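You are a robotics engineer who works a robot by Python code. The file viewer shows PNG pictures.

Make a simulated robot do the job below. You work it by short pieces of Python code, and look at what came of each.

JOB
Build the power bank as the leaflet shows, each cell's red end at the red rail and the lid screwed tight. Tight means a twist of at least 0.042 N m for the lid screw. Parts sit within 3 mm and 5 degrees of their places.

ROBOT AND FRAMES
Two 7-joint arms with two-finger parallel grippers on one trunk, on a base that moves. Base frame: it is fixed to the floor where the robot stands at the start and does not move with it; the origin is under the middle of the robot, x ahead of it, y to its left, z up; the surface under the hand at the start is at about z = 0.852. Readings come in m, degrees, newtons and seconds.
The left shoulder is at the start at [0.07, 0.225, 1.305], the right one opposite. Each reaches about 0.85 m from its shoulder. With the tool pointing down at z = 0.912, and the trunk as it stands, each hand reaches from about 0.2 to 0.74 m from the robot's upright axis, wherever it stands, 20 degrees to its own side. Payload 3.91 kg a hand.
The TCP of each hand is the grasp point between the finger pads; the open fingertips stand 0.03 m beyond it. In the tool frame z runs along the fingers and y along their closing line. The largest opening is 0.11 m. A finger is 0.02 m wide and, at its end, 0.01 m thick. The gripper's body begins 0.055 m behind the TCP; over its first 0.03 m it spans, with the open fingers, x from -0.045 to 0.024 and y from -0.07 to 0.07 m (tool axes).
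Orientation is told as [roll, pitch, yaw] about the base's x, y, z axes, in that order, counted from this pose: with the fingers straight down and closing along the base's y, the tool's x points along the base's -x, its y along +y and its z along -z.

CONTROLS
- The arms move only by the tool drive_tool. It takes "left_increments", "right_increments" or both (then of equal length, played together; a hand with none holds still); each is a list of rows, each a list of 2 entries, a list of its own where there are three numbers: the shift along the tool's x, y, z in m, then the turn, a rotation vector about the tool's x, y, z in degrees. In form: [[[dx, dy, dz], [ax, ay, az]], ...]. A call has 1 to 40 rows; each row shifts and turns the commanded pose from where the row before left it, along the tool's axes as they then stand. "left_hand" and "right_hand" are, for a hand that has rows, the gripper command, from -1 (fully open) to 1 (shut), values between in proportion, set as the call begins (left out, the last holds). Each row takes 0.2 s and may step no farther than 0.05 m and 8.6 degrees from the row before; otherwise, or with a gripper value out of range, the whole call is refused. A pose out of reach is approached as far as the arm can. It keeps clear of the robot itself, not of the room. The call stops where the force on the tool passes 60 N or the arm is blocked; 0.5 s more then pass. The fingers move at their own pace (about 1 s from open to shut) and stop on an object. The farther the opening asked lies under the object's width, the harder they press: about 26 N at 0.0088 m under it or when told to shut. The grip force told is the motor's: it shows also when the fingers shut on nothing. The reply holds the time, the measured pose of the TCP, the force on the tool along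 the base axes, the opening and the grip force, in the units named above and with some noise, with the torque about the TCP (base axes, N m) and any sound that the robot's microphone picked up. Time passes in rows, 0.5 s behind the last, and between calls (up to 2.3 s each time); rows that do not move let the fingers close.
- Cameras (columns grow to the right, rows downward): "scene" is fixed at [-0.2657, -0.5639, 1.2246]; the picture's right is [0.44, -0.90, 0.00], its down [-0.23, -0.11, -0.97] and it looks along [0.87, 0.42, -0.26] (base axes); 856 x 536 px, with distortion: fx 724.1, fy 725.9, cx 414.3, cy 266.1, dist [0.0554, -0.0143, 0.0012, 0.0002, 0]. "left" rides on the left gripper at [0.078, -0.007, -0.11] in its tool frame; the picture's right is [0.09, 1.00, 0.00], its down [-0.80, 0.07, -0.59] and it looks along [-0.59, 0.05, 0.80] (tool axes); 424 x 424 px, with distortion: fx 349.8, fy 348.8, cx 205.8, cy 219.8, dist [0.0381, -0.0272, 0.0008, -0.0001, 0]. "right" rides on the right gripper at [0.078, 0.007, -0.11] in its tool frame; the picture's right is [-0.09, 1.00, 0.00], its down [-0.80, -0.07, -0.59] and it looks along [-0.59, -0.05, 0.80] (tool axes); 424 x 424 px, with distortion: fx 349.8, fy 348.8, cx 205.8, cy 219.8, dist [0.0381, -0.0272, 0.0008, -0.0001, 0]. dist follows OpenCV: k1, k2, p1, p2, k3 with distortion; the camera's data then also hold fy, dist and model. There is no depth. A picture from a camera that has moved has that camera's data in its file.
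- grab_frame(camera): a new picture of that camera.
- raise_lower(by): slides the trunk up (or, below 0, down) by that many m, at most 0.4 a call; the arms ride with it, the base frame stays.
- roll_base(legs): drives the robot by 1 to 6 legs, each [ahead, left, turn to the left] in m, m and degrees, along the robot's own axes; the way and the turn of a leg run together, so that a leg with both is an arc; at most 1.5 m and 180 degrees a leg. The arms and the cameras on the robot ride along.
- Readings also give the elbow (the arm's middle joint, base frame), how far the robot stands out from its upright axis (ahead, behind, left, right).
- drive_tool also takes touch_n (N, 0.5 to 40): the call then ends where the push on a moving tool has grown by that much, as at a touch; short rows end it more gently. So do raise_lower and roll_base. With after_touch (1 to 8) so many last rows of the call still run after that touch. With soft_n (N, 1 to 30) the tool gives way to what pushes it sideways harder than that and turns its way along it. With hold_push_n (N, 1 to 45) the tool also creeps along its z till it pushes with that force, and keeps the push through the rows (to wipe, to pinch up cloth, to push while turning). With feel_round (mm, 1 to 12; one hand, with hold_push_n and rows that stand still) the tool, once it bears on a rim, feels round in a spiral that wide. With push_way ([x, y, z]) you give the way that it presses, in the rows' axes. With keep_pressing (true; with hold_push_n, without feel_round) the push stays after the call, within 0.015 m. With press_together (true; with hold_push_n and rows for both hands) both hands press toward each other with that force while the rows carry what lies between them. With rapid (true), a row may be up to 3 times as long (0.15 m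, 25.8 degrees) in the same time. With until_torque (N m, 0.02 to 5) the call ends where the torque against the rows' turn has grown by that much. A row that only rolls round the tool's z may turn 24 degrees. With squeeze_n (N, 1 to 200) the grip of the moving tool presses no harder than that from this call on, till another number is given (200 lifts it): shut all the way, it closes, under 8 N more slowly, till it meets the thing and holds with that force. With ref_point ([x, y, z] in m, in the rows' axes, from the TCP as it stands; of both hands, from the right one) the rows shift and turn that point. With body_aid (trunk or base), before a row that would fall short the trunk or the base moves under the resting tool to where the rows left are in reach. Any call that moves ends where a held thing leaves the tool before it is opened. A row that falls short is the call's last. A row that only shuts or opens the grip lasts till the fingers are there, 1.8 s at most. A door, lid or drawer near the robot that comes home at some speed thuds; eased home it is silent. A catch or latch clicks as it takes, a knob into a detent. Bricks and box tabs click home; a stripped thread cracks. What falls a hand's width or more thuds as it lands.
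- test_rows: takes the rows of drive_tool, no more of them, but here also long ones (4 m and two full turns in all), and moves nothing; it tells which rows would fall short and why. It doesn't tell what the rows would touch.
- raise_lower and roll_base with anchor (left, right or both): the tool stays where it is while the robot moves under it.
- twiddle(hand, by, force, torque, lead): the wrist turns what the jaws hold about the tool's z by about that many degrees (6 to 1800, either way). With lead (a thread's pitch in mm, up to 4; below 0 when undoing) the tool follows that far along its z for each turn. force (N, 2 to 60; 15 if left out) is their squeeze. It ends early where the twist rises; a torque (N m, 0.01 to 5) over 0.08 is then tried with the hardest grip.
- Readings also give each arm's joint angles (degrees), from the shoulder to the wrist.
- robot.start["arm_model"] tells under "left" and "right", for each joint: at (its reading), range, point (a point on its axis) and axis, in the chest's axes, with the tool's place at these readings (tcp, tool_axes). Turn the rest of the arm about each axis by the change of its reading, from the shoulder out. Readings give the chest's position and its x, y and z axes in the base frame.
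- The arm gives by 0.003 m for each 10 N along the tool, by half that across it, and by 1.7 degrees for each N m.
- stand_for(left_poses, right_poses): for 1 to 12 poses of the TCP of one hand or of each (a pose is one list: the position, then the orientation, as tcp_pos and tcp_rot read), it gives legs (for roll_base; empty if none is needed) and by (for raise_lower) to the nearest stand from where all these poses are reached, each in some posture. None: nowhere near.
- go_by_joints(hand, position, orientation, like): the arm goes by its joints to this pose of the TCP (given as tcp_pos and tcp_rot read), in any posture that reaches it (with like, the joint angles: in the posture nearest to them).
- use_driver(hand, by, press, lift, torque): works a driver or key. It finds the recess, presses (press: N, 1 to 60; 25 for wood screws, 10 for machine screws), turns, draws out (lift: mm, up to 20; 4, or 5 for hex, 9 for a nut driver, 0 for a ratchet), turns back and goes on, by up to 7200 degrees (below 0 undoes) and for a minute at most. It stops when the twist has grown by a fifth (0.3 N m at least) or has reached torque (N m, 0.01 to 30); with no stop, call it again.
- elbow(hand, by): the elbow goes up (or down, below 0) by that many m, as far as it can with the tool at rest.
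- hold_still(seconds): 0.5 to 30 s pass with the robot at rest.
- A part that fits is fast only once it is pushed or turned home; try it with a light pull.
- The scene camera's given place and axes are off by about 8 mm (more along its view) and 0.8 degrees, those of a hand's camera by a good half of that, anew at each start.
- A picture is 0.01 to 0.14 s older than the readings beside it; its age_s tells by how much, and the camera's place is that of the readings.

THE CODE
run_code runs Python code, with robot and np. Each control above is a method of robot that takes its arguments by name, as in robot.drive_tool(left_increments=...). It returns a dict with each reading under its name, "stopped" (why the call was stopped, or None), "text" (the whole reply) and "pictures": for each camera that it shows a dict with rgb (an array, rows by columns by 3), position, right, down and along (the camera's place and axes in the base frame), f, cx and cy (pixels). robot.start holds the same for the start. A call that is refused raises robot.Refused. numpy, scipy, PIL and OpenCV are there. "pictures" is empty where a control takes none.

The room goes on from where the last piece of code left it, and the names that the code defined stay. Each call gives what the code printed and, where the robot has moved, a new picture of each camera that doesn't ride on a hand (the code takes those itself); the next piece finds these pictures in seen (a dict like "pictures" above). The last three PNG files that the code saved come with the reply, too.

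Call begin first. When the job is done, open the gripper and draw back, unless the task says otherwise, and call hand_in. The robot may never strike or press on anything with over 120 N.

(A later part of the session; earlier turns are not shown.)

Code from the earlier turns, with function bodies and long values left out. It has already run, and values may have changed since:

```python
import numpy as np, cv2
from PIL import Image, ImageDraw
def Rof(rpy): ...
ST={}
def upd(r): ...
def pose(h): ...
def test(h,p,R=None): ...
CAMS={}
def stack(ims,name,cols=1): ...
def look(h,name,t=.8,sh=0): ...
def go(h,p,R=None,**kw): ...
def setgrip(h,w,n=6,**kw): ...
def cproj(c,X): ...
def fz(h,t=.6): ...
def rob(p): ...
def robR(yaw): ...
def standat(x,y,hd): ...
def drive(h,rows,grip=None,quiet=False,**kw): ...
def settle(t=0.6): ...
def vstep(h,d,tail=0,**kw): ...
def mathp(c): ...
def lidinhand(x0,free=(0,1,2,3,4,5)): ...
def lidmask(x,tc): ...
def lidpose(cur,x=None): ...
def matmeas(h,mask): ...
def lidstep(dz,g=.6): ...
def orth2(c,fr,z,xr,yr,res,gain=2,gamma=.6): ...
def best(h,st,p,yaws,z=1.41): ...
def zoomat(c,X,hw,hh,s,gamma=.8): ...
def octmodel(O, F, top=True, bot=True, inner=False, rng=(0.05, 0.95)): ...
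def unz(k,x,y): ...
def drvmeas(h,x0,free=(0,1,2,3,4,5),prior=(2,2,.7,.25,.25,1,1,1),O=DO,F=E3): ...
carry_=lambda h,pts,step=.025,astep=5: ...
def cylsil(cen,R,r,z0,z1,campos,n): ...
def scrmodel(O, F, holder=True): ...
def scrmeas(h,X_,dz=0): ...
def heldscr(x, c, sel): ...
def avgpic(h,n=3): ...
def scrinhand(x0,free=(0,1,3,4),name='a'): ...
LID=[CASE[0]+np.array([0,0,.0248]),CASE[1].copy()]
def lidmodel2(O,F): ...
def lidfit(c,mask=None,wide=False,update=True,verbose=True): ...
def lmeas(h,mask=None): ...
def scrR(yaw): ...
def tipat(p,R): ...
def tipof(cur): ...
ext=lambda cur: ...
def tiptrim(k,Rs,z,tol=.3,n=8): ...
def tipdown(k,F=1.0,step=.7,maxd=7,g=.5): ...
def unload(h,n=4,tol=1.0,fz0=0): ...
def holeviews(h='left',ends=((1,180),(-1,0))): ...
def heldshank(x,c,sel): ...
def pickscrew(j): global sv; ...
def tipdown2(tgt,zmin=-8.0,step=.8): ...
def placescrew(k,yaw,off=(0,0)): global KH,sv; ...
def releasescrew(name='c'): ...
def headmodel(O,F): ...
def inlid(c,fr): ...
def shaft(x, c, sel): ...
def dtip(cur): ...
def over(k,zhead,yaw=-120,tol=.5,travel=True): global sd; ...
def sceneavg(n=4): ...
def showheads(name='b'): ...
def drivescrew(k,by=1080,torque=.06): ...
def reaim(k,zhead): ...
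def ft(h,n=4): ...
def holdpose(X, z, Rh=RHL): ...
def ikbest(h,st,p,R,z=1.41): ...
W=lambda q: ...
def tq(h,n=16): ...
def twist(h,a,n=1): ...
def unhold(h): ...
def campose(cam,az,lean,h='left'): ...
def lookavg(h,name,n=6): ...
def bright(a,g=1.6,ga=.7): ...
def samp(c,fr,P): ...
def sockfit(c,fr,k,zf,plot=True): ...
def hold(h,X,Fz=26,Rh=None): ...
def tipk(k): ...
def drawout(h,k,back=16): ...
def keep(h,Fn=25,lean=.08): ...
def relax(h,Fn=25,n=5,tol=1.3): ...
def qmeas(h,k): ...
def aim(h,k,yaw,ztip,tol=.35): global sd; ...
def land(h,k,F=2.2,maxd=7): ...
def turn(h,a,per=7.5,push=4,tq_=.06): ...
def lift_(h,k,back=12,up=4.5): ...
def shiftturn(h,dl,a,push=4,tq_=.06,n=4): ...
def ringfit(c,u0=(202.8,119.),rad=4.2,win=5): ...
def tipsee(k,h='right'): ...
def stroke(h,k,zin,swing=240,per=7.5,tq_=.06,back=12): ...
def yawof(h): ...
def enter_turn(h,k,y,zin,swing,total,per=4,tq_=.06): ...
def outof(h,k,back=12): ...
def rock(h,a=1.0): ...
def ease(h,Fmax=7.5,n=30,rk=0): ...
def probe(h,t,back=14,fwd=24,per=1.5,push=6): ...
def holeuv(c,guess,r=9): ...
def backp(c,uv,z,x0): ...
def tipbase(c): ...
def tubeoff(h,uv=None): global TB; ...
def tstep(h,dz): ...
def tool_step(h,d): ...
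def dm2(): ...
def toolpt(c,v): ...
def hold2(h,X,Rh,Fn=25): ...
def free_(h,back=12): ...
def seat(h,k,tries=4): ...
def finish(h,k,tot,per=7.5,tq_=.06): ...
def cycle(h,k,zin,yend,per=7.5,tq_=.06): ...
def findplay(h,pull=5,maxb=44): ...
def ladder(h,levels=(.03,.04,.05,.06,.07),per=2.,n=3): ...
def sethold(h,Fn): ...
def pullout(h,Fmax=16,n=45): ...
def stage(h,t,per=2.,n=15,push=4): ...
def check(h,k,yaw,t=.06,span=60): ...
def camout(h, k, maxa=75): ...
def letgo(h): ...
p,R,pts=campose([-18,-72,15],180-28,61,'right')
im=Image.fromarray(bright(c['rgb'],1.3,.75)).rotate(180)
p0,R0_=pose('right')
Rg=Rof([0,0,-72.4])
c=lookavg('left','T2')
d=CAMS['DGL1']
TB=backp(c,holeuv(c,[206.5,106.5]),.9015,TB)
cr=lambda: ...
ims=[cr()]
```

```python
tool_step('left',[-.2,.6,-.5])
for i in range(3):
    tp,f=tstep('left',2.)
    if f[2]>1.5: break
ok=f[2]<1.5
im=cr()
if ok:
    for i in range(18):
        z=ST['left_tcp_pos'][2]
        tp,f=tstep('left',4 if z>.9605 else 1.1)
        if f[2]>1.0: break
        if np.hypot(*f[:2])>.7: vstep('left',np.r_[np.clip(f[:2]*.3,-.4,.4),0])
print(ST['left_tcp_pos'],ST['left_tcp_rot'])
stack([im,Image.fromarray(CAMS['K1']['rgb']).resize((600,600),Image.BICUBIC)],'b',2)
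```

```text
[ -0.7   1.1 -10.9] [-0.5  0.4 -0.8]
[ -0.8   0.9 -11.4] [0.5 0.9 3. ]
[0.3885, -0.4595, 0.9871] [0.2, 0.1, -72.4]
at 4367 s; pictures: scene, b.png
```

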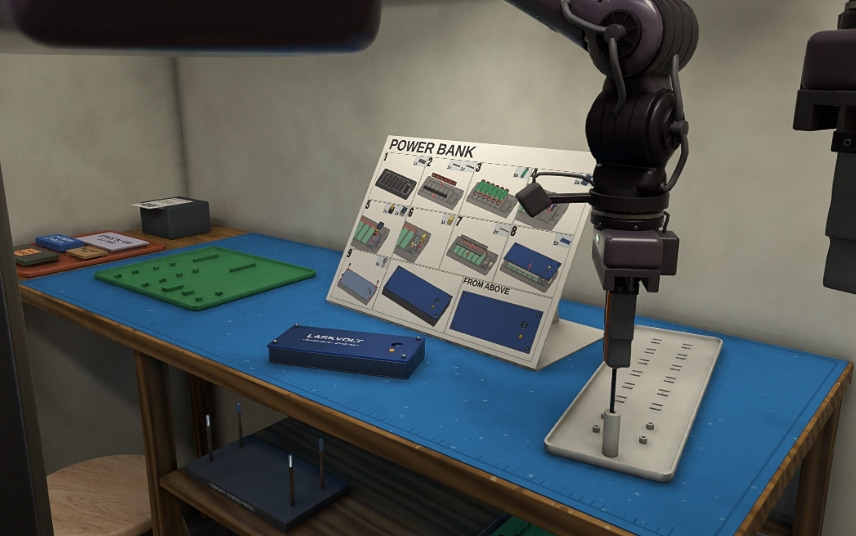

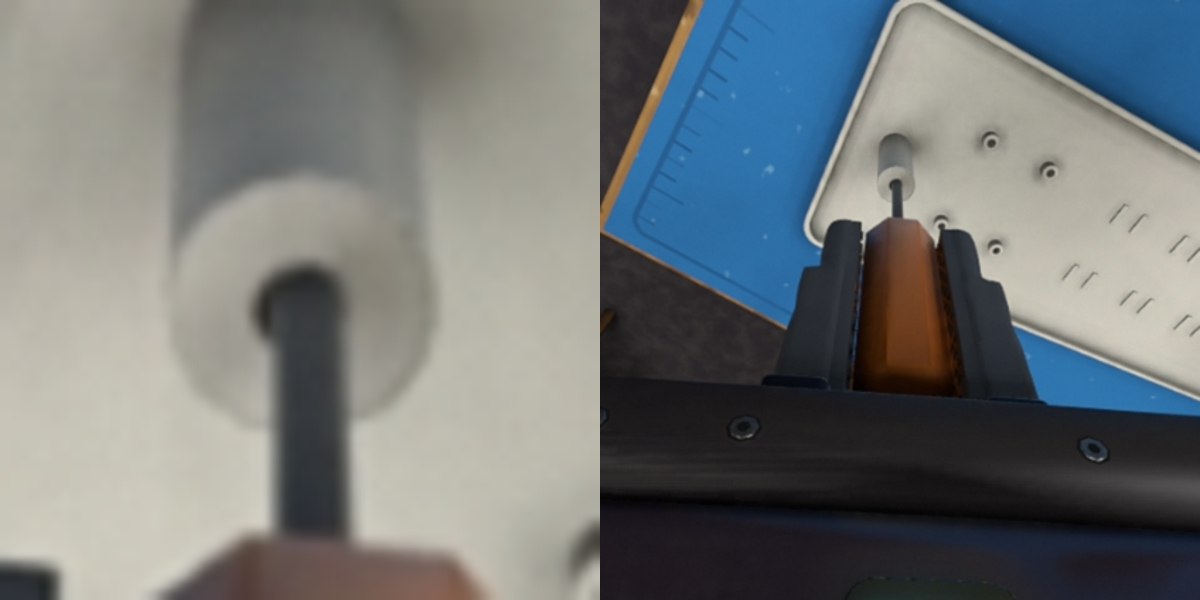

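```python
ims=[]
for d in([-.3,-.45],[-.4,.1],[.5,-.3]):
    tool_step('left',[0,0,-2]);tool_step('left',[d[0],d[1],0]);look('left','K1',.5);ims.append(cr())
    for i in range(3):
        tp,f=tstep('left',1.5)
        if f[2]>1.5: break
    ok=f[2]<1.5
    if ok: break
ims.append(cr())
if ok:
    for i in range(18):
        z=ST['left_tcp_pos'][2]
        tp,f=tstep('left',4 if z>.9605 else 1.1)
        if f[2]>1.0: break
        if np.hypot(*f[:2])>.7: vstep('left',np.r_[np.clip(f[:2]*.3,-.4,.4),0])
print(ST['left_tcp_pos'],ST['left_tcp_rot'])
stack(ims[-2:]+[Image.fromarray(CAMS['K1']['rgb']).resize((600,600),Image.BICUBIC)],'b',3)
```

```text
[ -0.5   0.4 -13. ] [ 0.4 -0.4 -0.5]
[ -1.    0.1 -14.5] [ 0.7 -0.  -0.5]
[ -0.6   0.2 -15.2] [ 0.5 -0.6  0.2]
[ -0.7   0.3 -19.1] [ 0.7  0.6 -0.7]
[ -0.3  -0.1 -23.1] [-0.1 -0.1 -0.2]
[ -0.7  -0.4 -27.3] [-0.2  0.  -0.9]
[ -0.3   0.5 -32.4] [-0.1 -0.1 -1. ]
[ -0.8   0.9 -35.7] [ 0.4  0.3 -0.1]
[ -0.4   0.5 -39.8] [ 0.3 -0.3 -0.5]
[ -0.1   0.8 -40.3] [ 0.4 -0.9 -0.2]
[ -1.1   1.2 -42.2] [ 1.5 -0.7 -0. ]
[ -1.3   0.9 -42.7] [ 0.2 -0.1 -0.4]
[ -0.9   0.6 -43.7] [ 0.6 -0.5 -0.5]
[ -0.6  -0.9 -45.1] [ 1.2 -0.9  2. ]
[0.3893, -0.4605, 0.9531] [0.1, -0.1, -72.4]
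at 4384 s; pictures: scene, b.png
```

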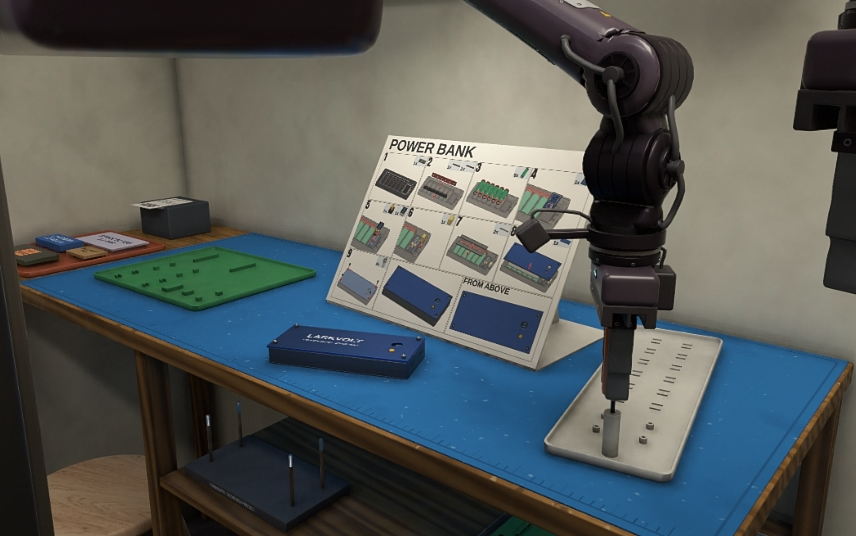

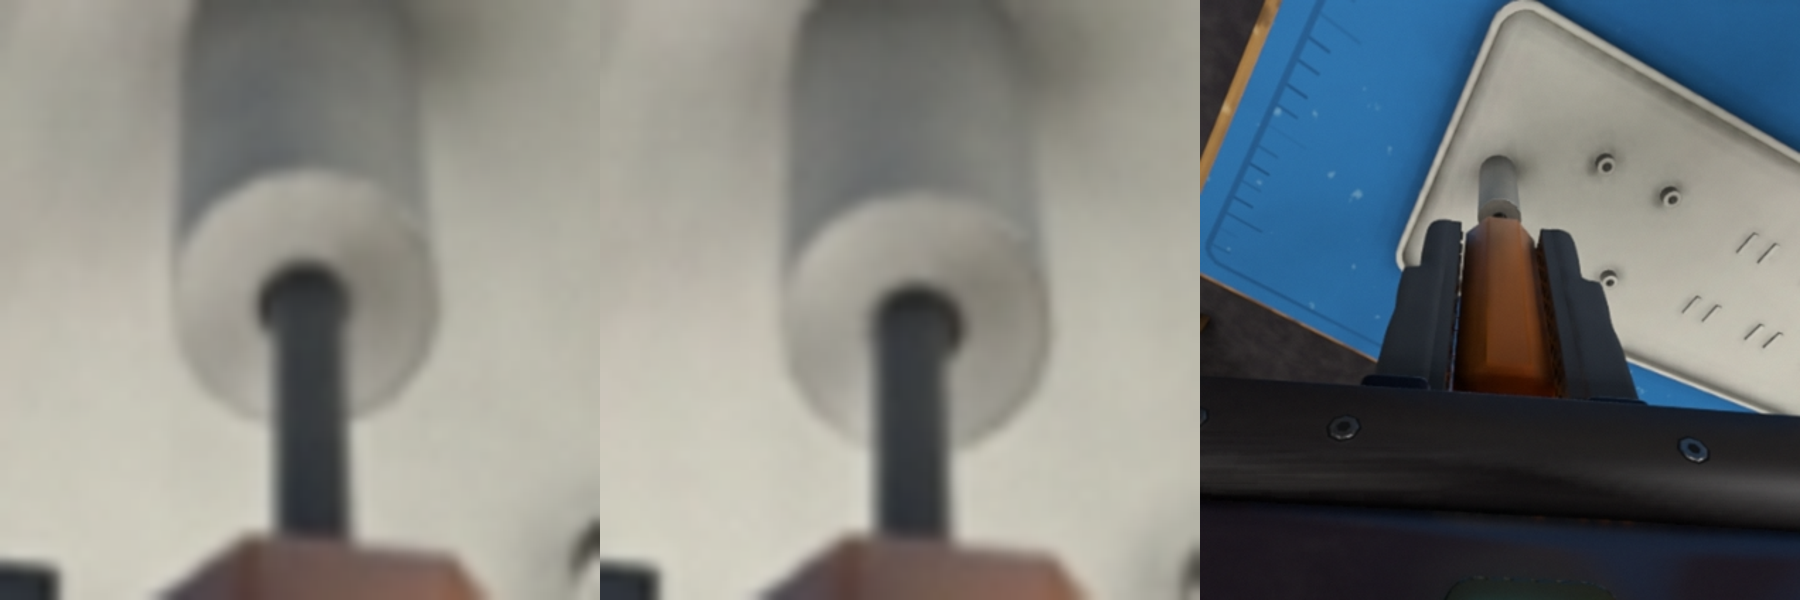

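```python
vstep('left',[.3,-.2,.4]);print(fz('left'))
setgrip('left',.029,6,quiet=True);print(ST['left_opening'],fz('left'))
setgrip('left',.046,6,quiet=True);print(ST['left_opening'],fz('left'))
drive('left',[[[0,0,-.012],[0,0,0]]]*10,quiet=True);print(ST['left_tcp_pos'],fz('left'))
setgrip('left',.10,6,quiet=True)
go('left',W([150,-60,220]),LID[1]@Rof([0,0,0]),quiet=True,step=.025,astep=5)
go('left',W([0,10,150]),LID[1]@Rof([0,0,90]),quiet=True,step=.02,astep=5) if 'every' in test('left',W([0,10,150]),LID[1]@Rof([0,0,90])) else go('left',W([40,0,170]),LID[1]@Rof([0,0,0]),quiet=True,step=.02,astep=5)
c=lookavg('left','FIN');fr=lidfit(c,wide=True);print(ST['left_joint angles'])
Image.fromarray(c['rgb']).rotate(180).resize((1060,1060),Image.BICUBIC).save('l0.png')
S0=robot.start['pictures']['scene']['rgb'];S1=robot.grab_frame(camera='scene')['pictures']['scene']['rgb']
Image.fromarray(np.vstack([S0,S1])).save('b.png')
```

```text
[ 0.05  0.14 -0.04]
0.0291 [-0.07 -0.09 -0.02]
0.0461 [ 0.08 -0.21 -0.3 ]
[0.3905, -0.461, 1.0735] [ 0.14 -0.18  0.06]
  lid [ 2.6  3.6 25.1] n 300 med 0.15 [92.1, 78.0, -120.0, 116.0, -64.2, -11.2, 164.3]
at 4403 s; pictures: scene, l0.png, b.png
```

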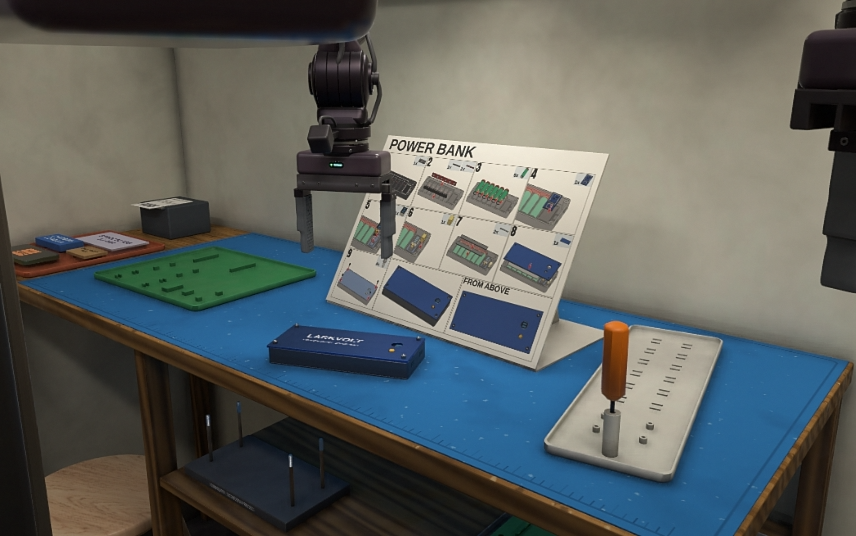

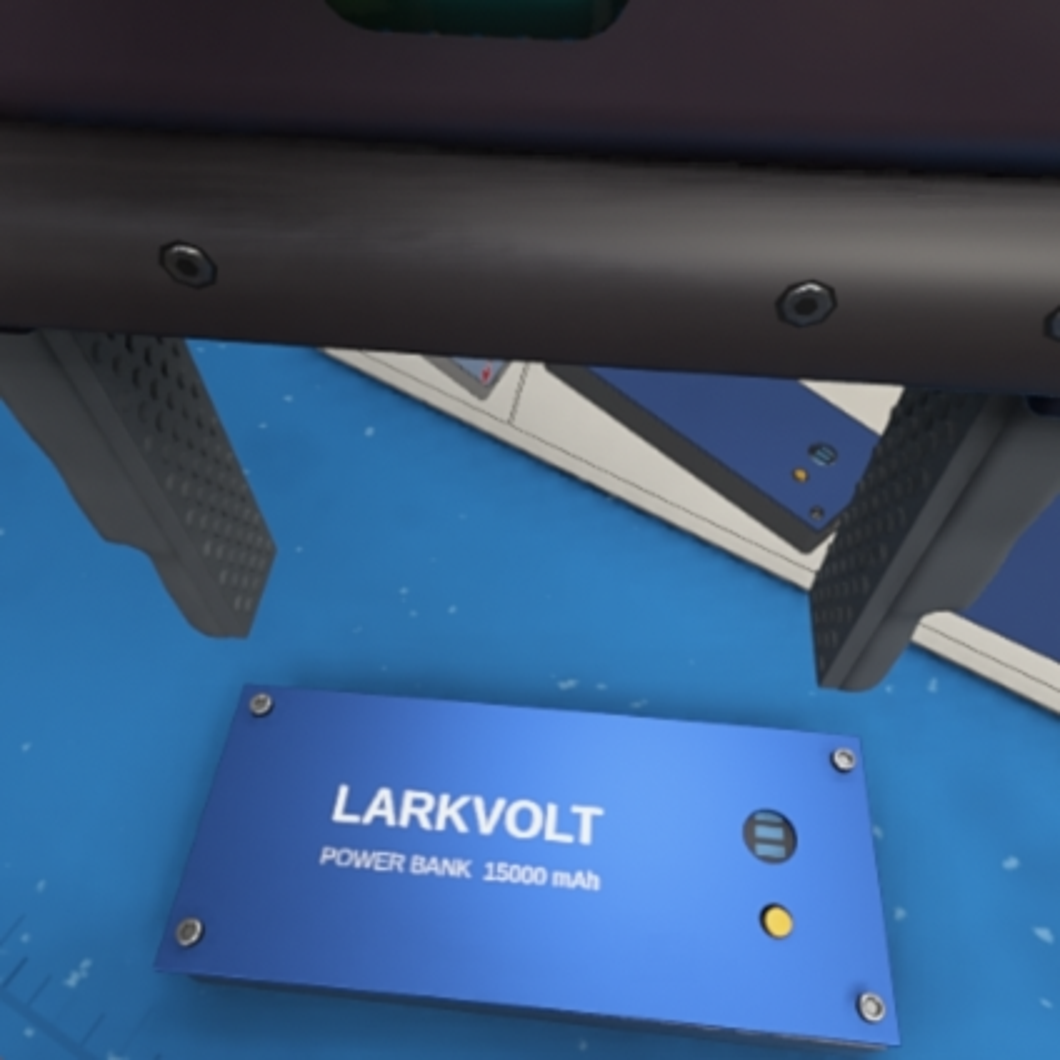

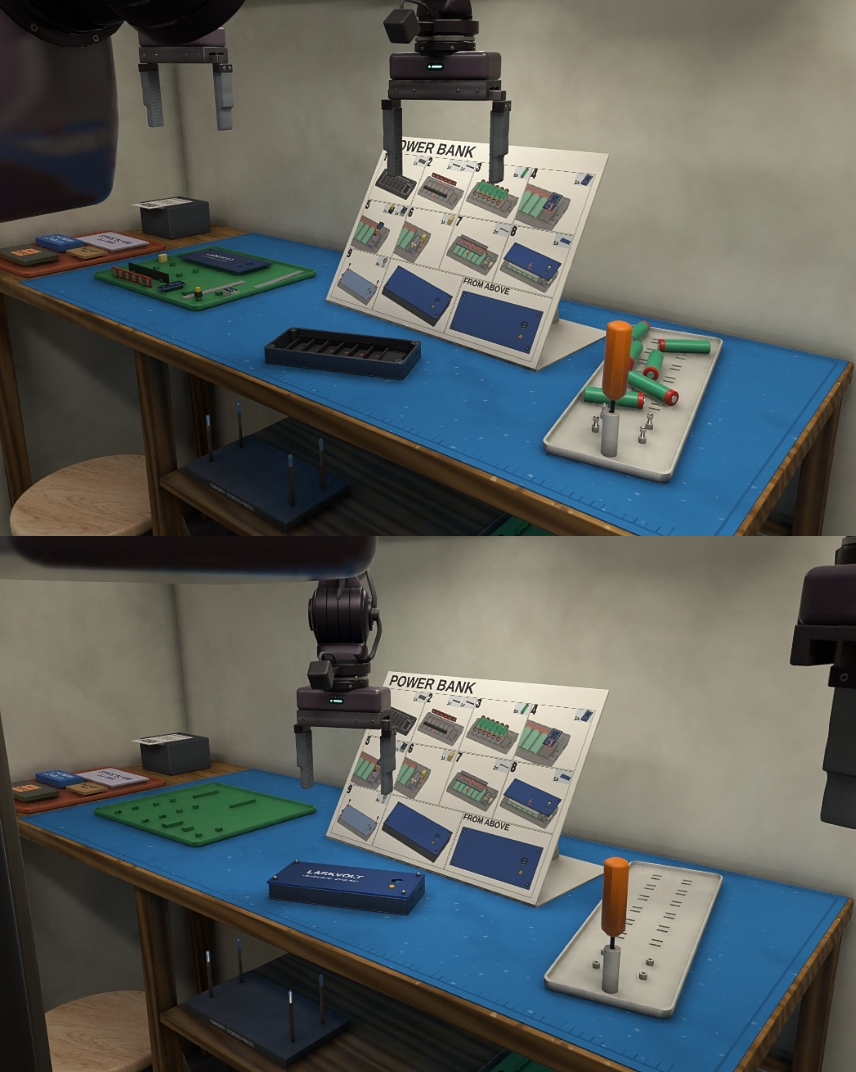

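```python
p0,R0_=pose('left');go('left',p0+[-.03,0,.06],R0_,quiet=True,step=.02)
go('left',rob([.38,.2,1.17]),robR(-60),quiet=True,step=.025,astep=6)
setgrip('left',.11,6,quiet=True);setgrip('right',.11,6,quiet=True)
r=upd(robot.roll_base(legs=[[-.08,0,0]]));print(r['robot x, y, heading'],r['stopped'])
settle(2)
print(ST['left_tcp_pos'],ST['right_tcp_pos'],ST['left_opening'],ST['right_opening'],ST['left_mean force'],ST['right_mean force'])
showheads()
```

```text
[-0.0525, -0.1796, -29.8] None
[0.3763, -0.1982, 1.1706] [0.1092, -0.5832, 1.1413] 0.1099 0.11 [-0.08, 0.11, 0.04] [0.04, -0.12, -0.02]
at 4417 s; pictures: scene, b.png
```

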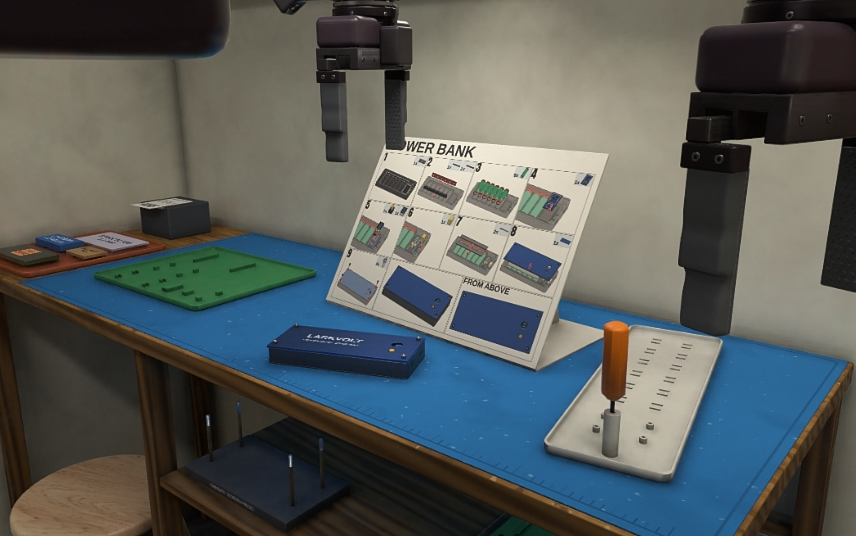

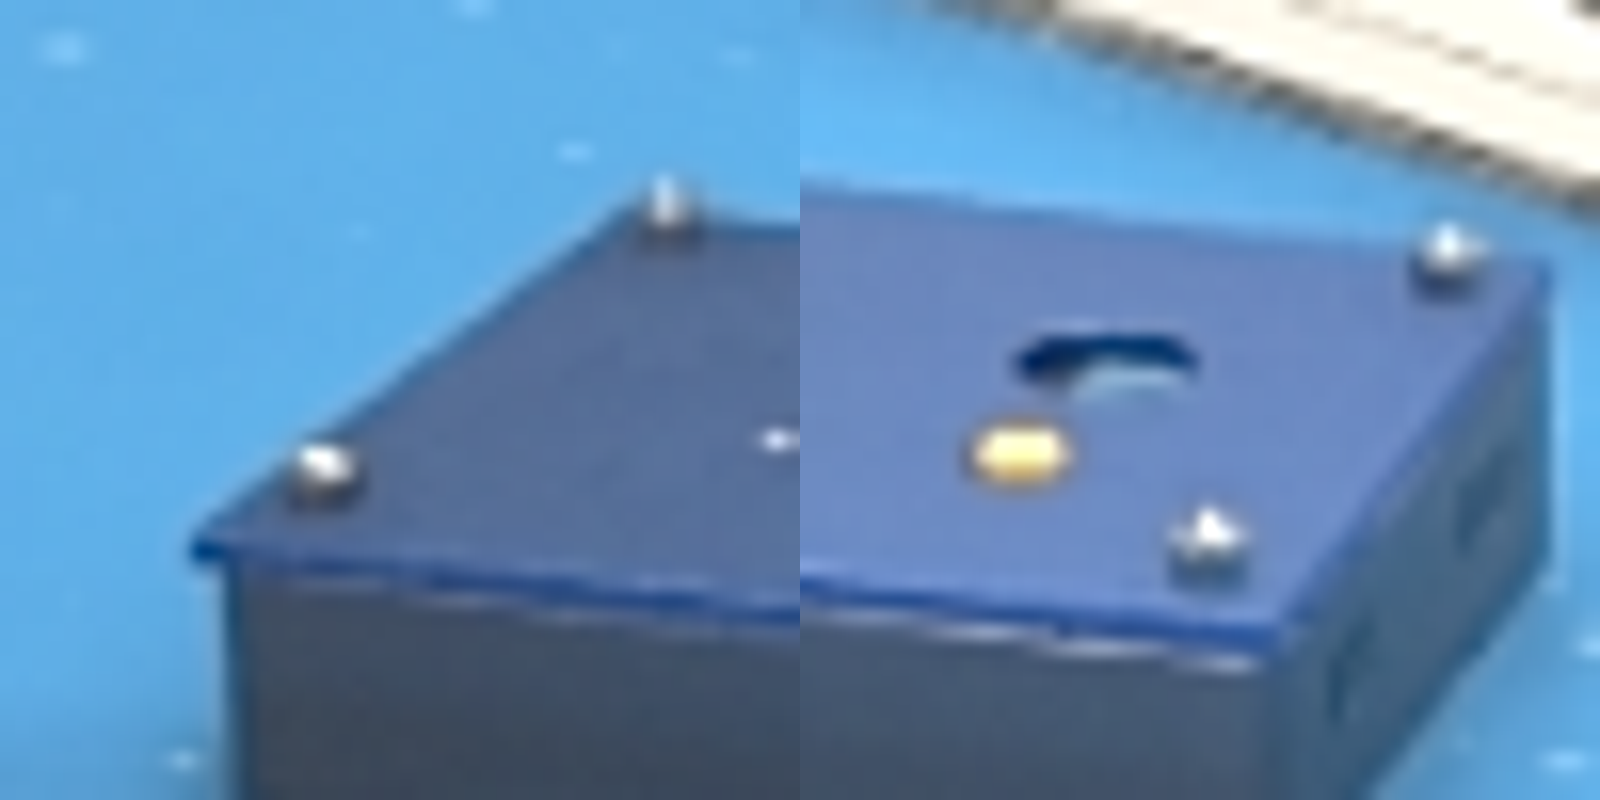

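Request:
hand_in()

```text
Handed in.
```

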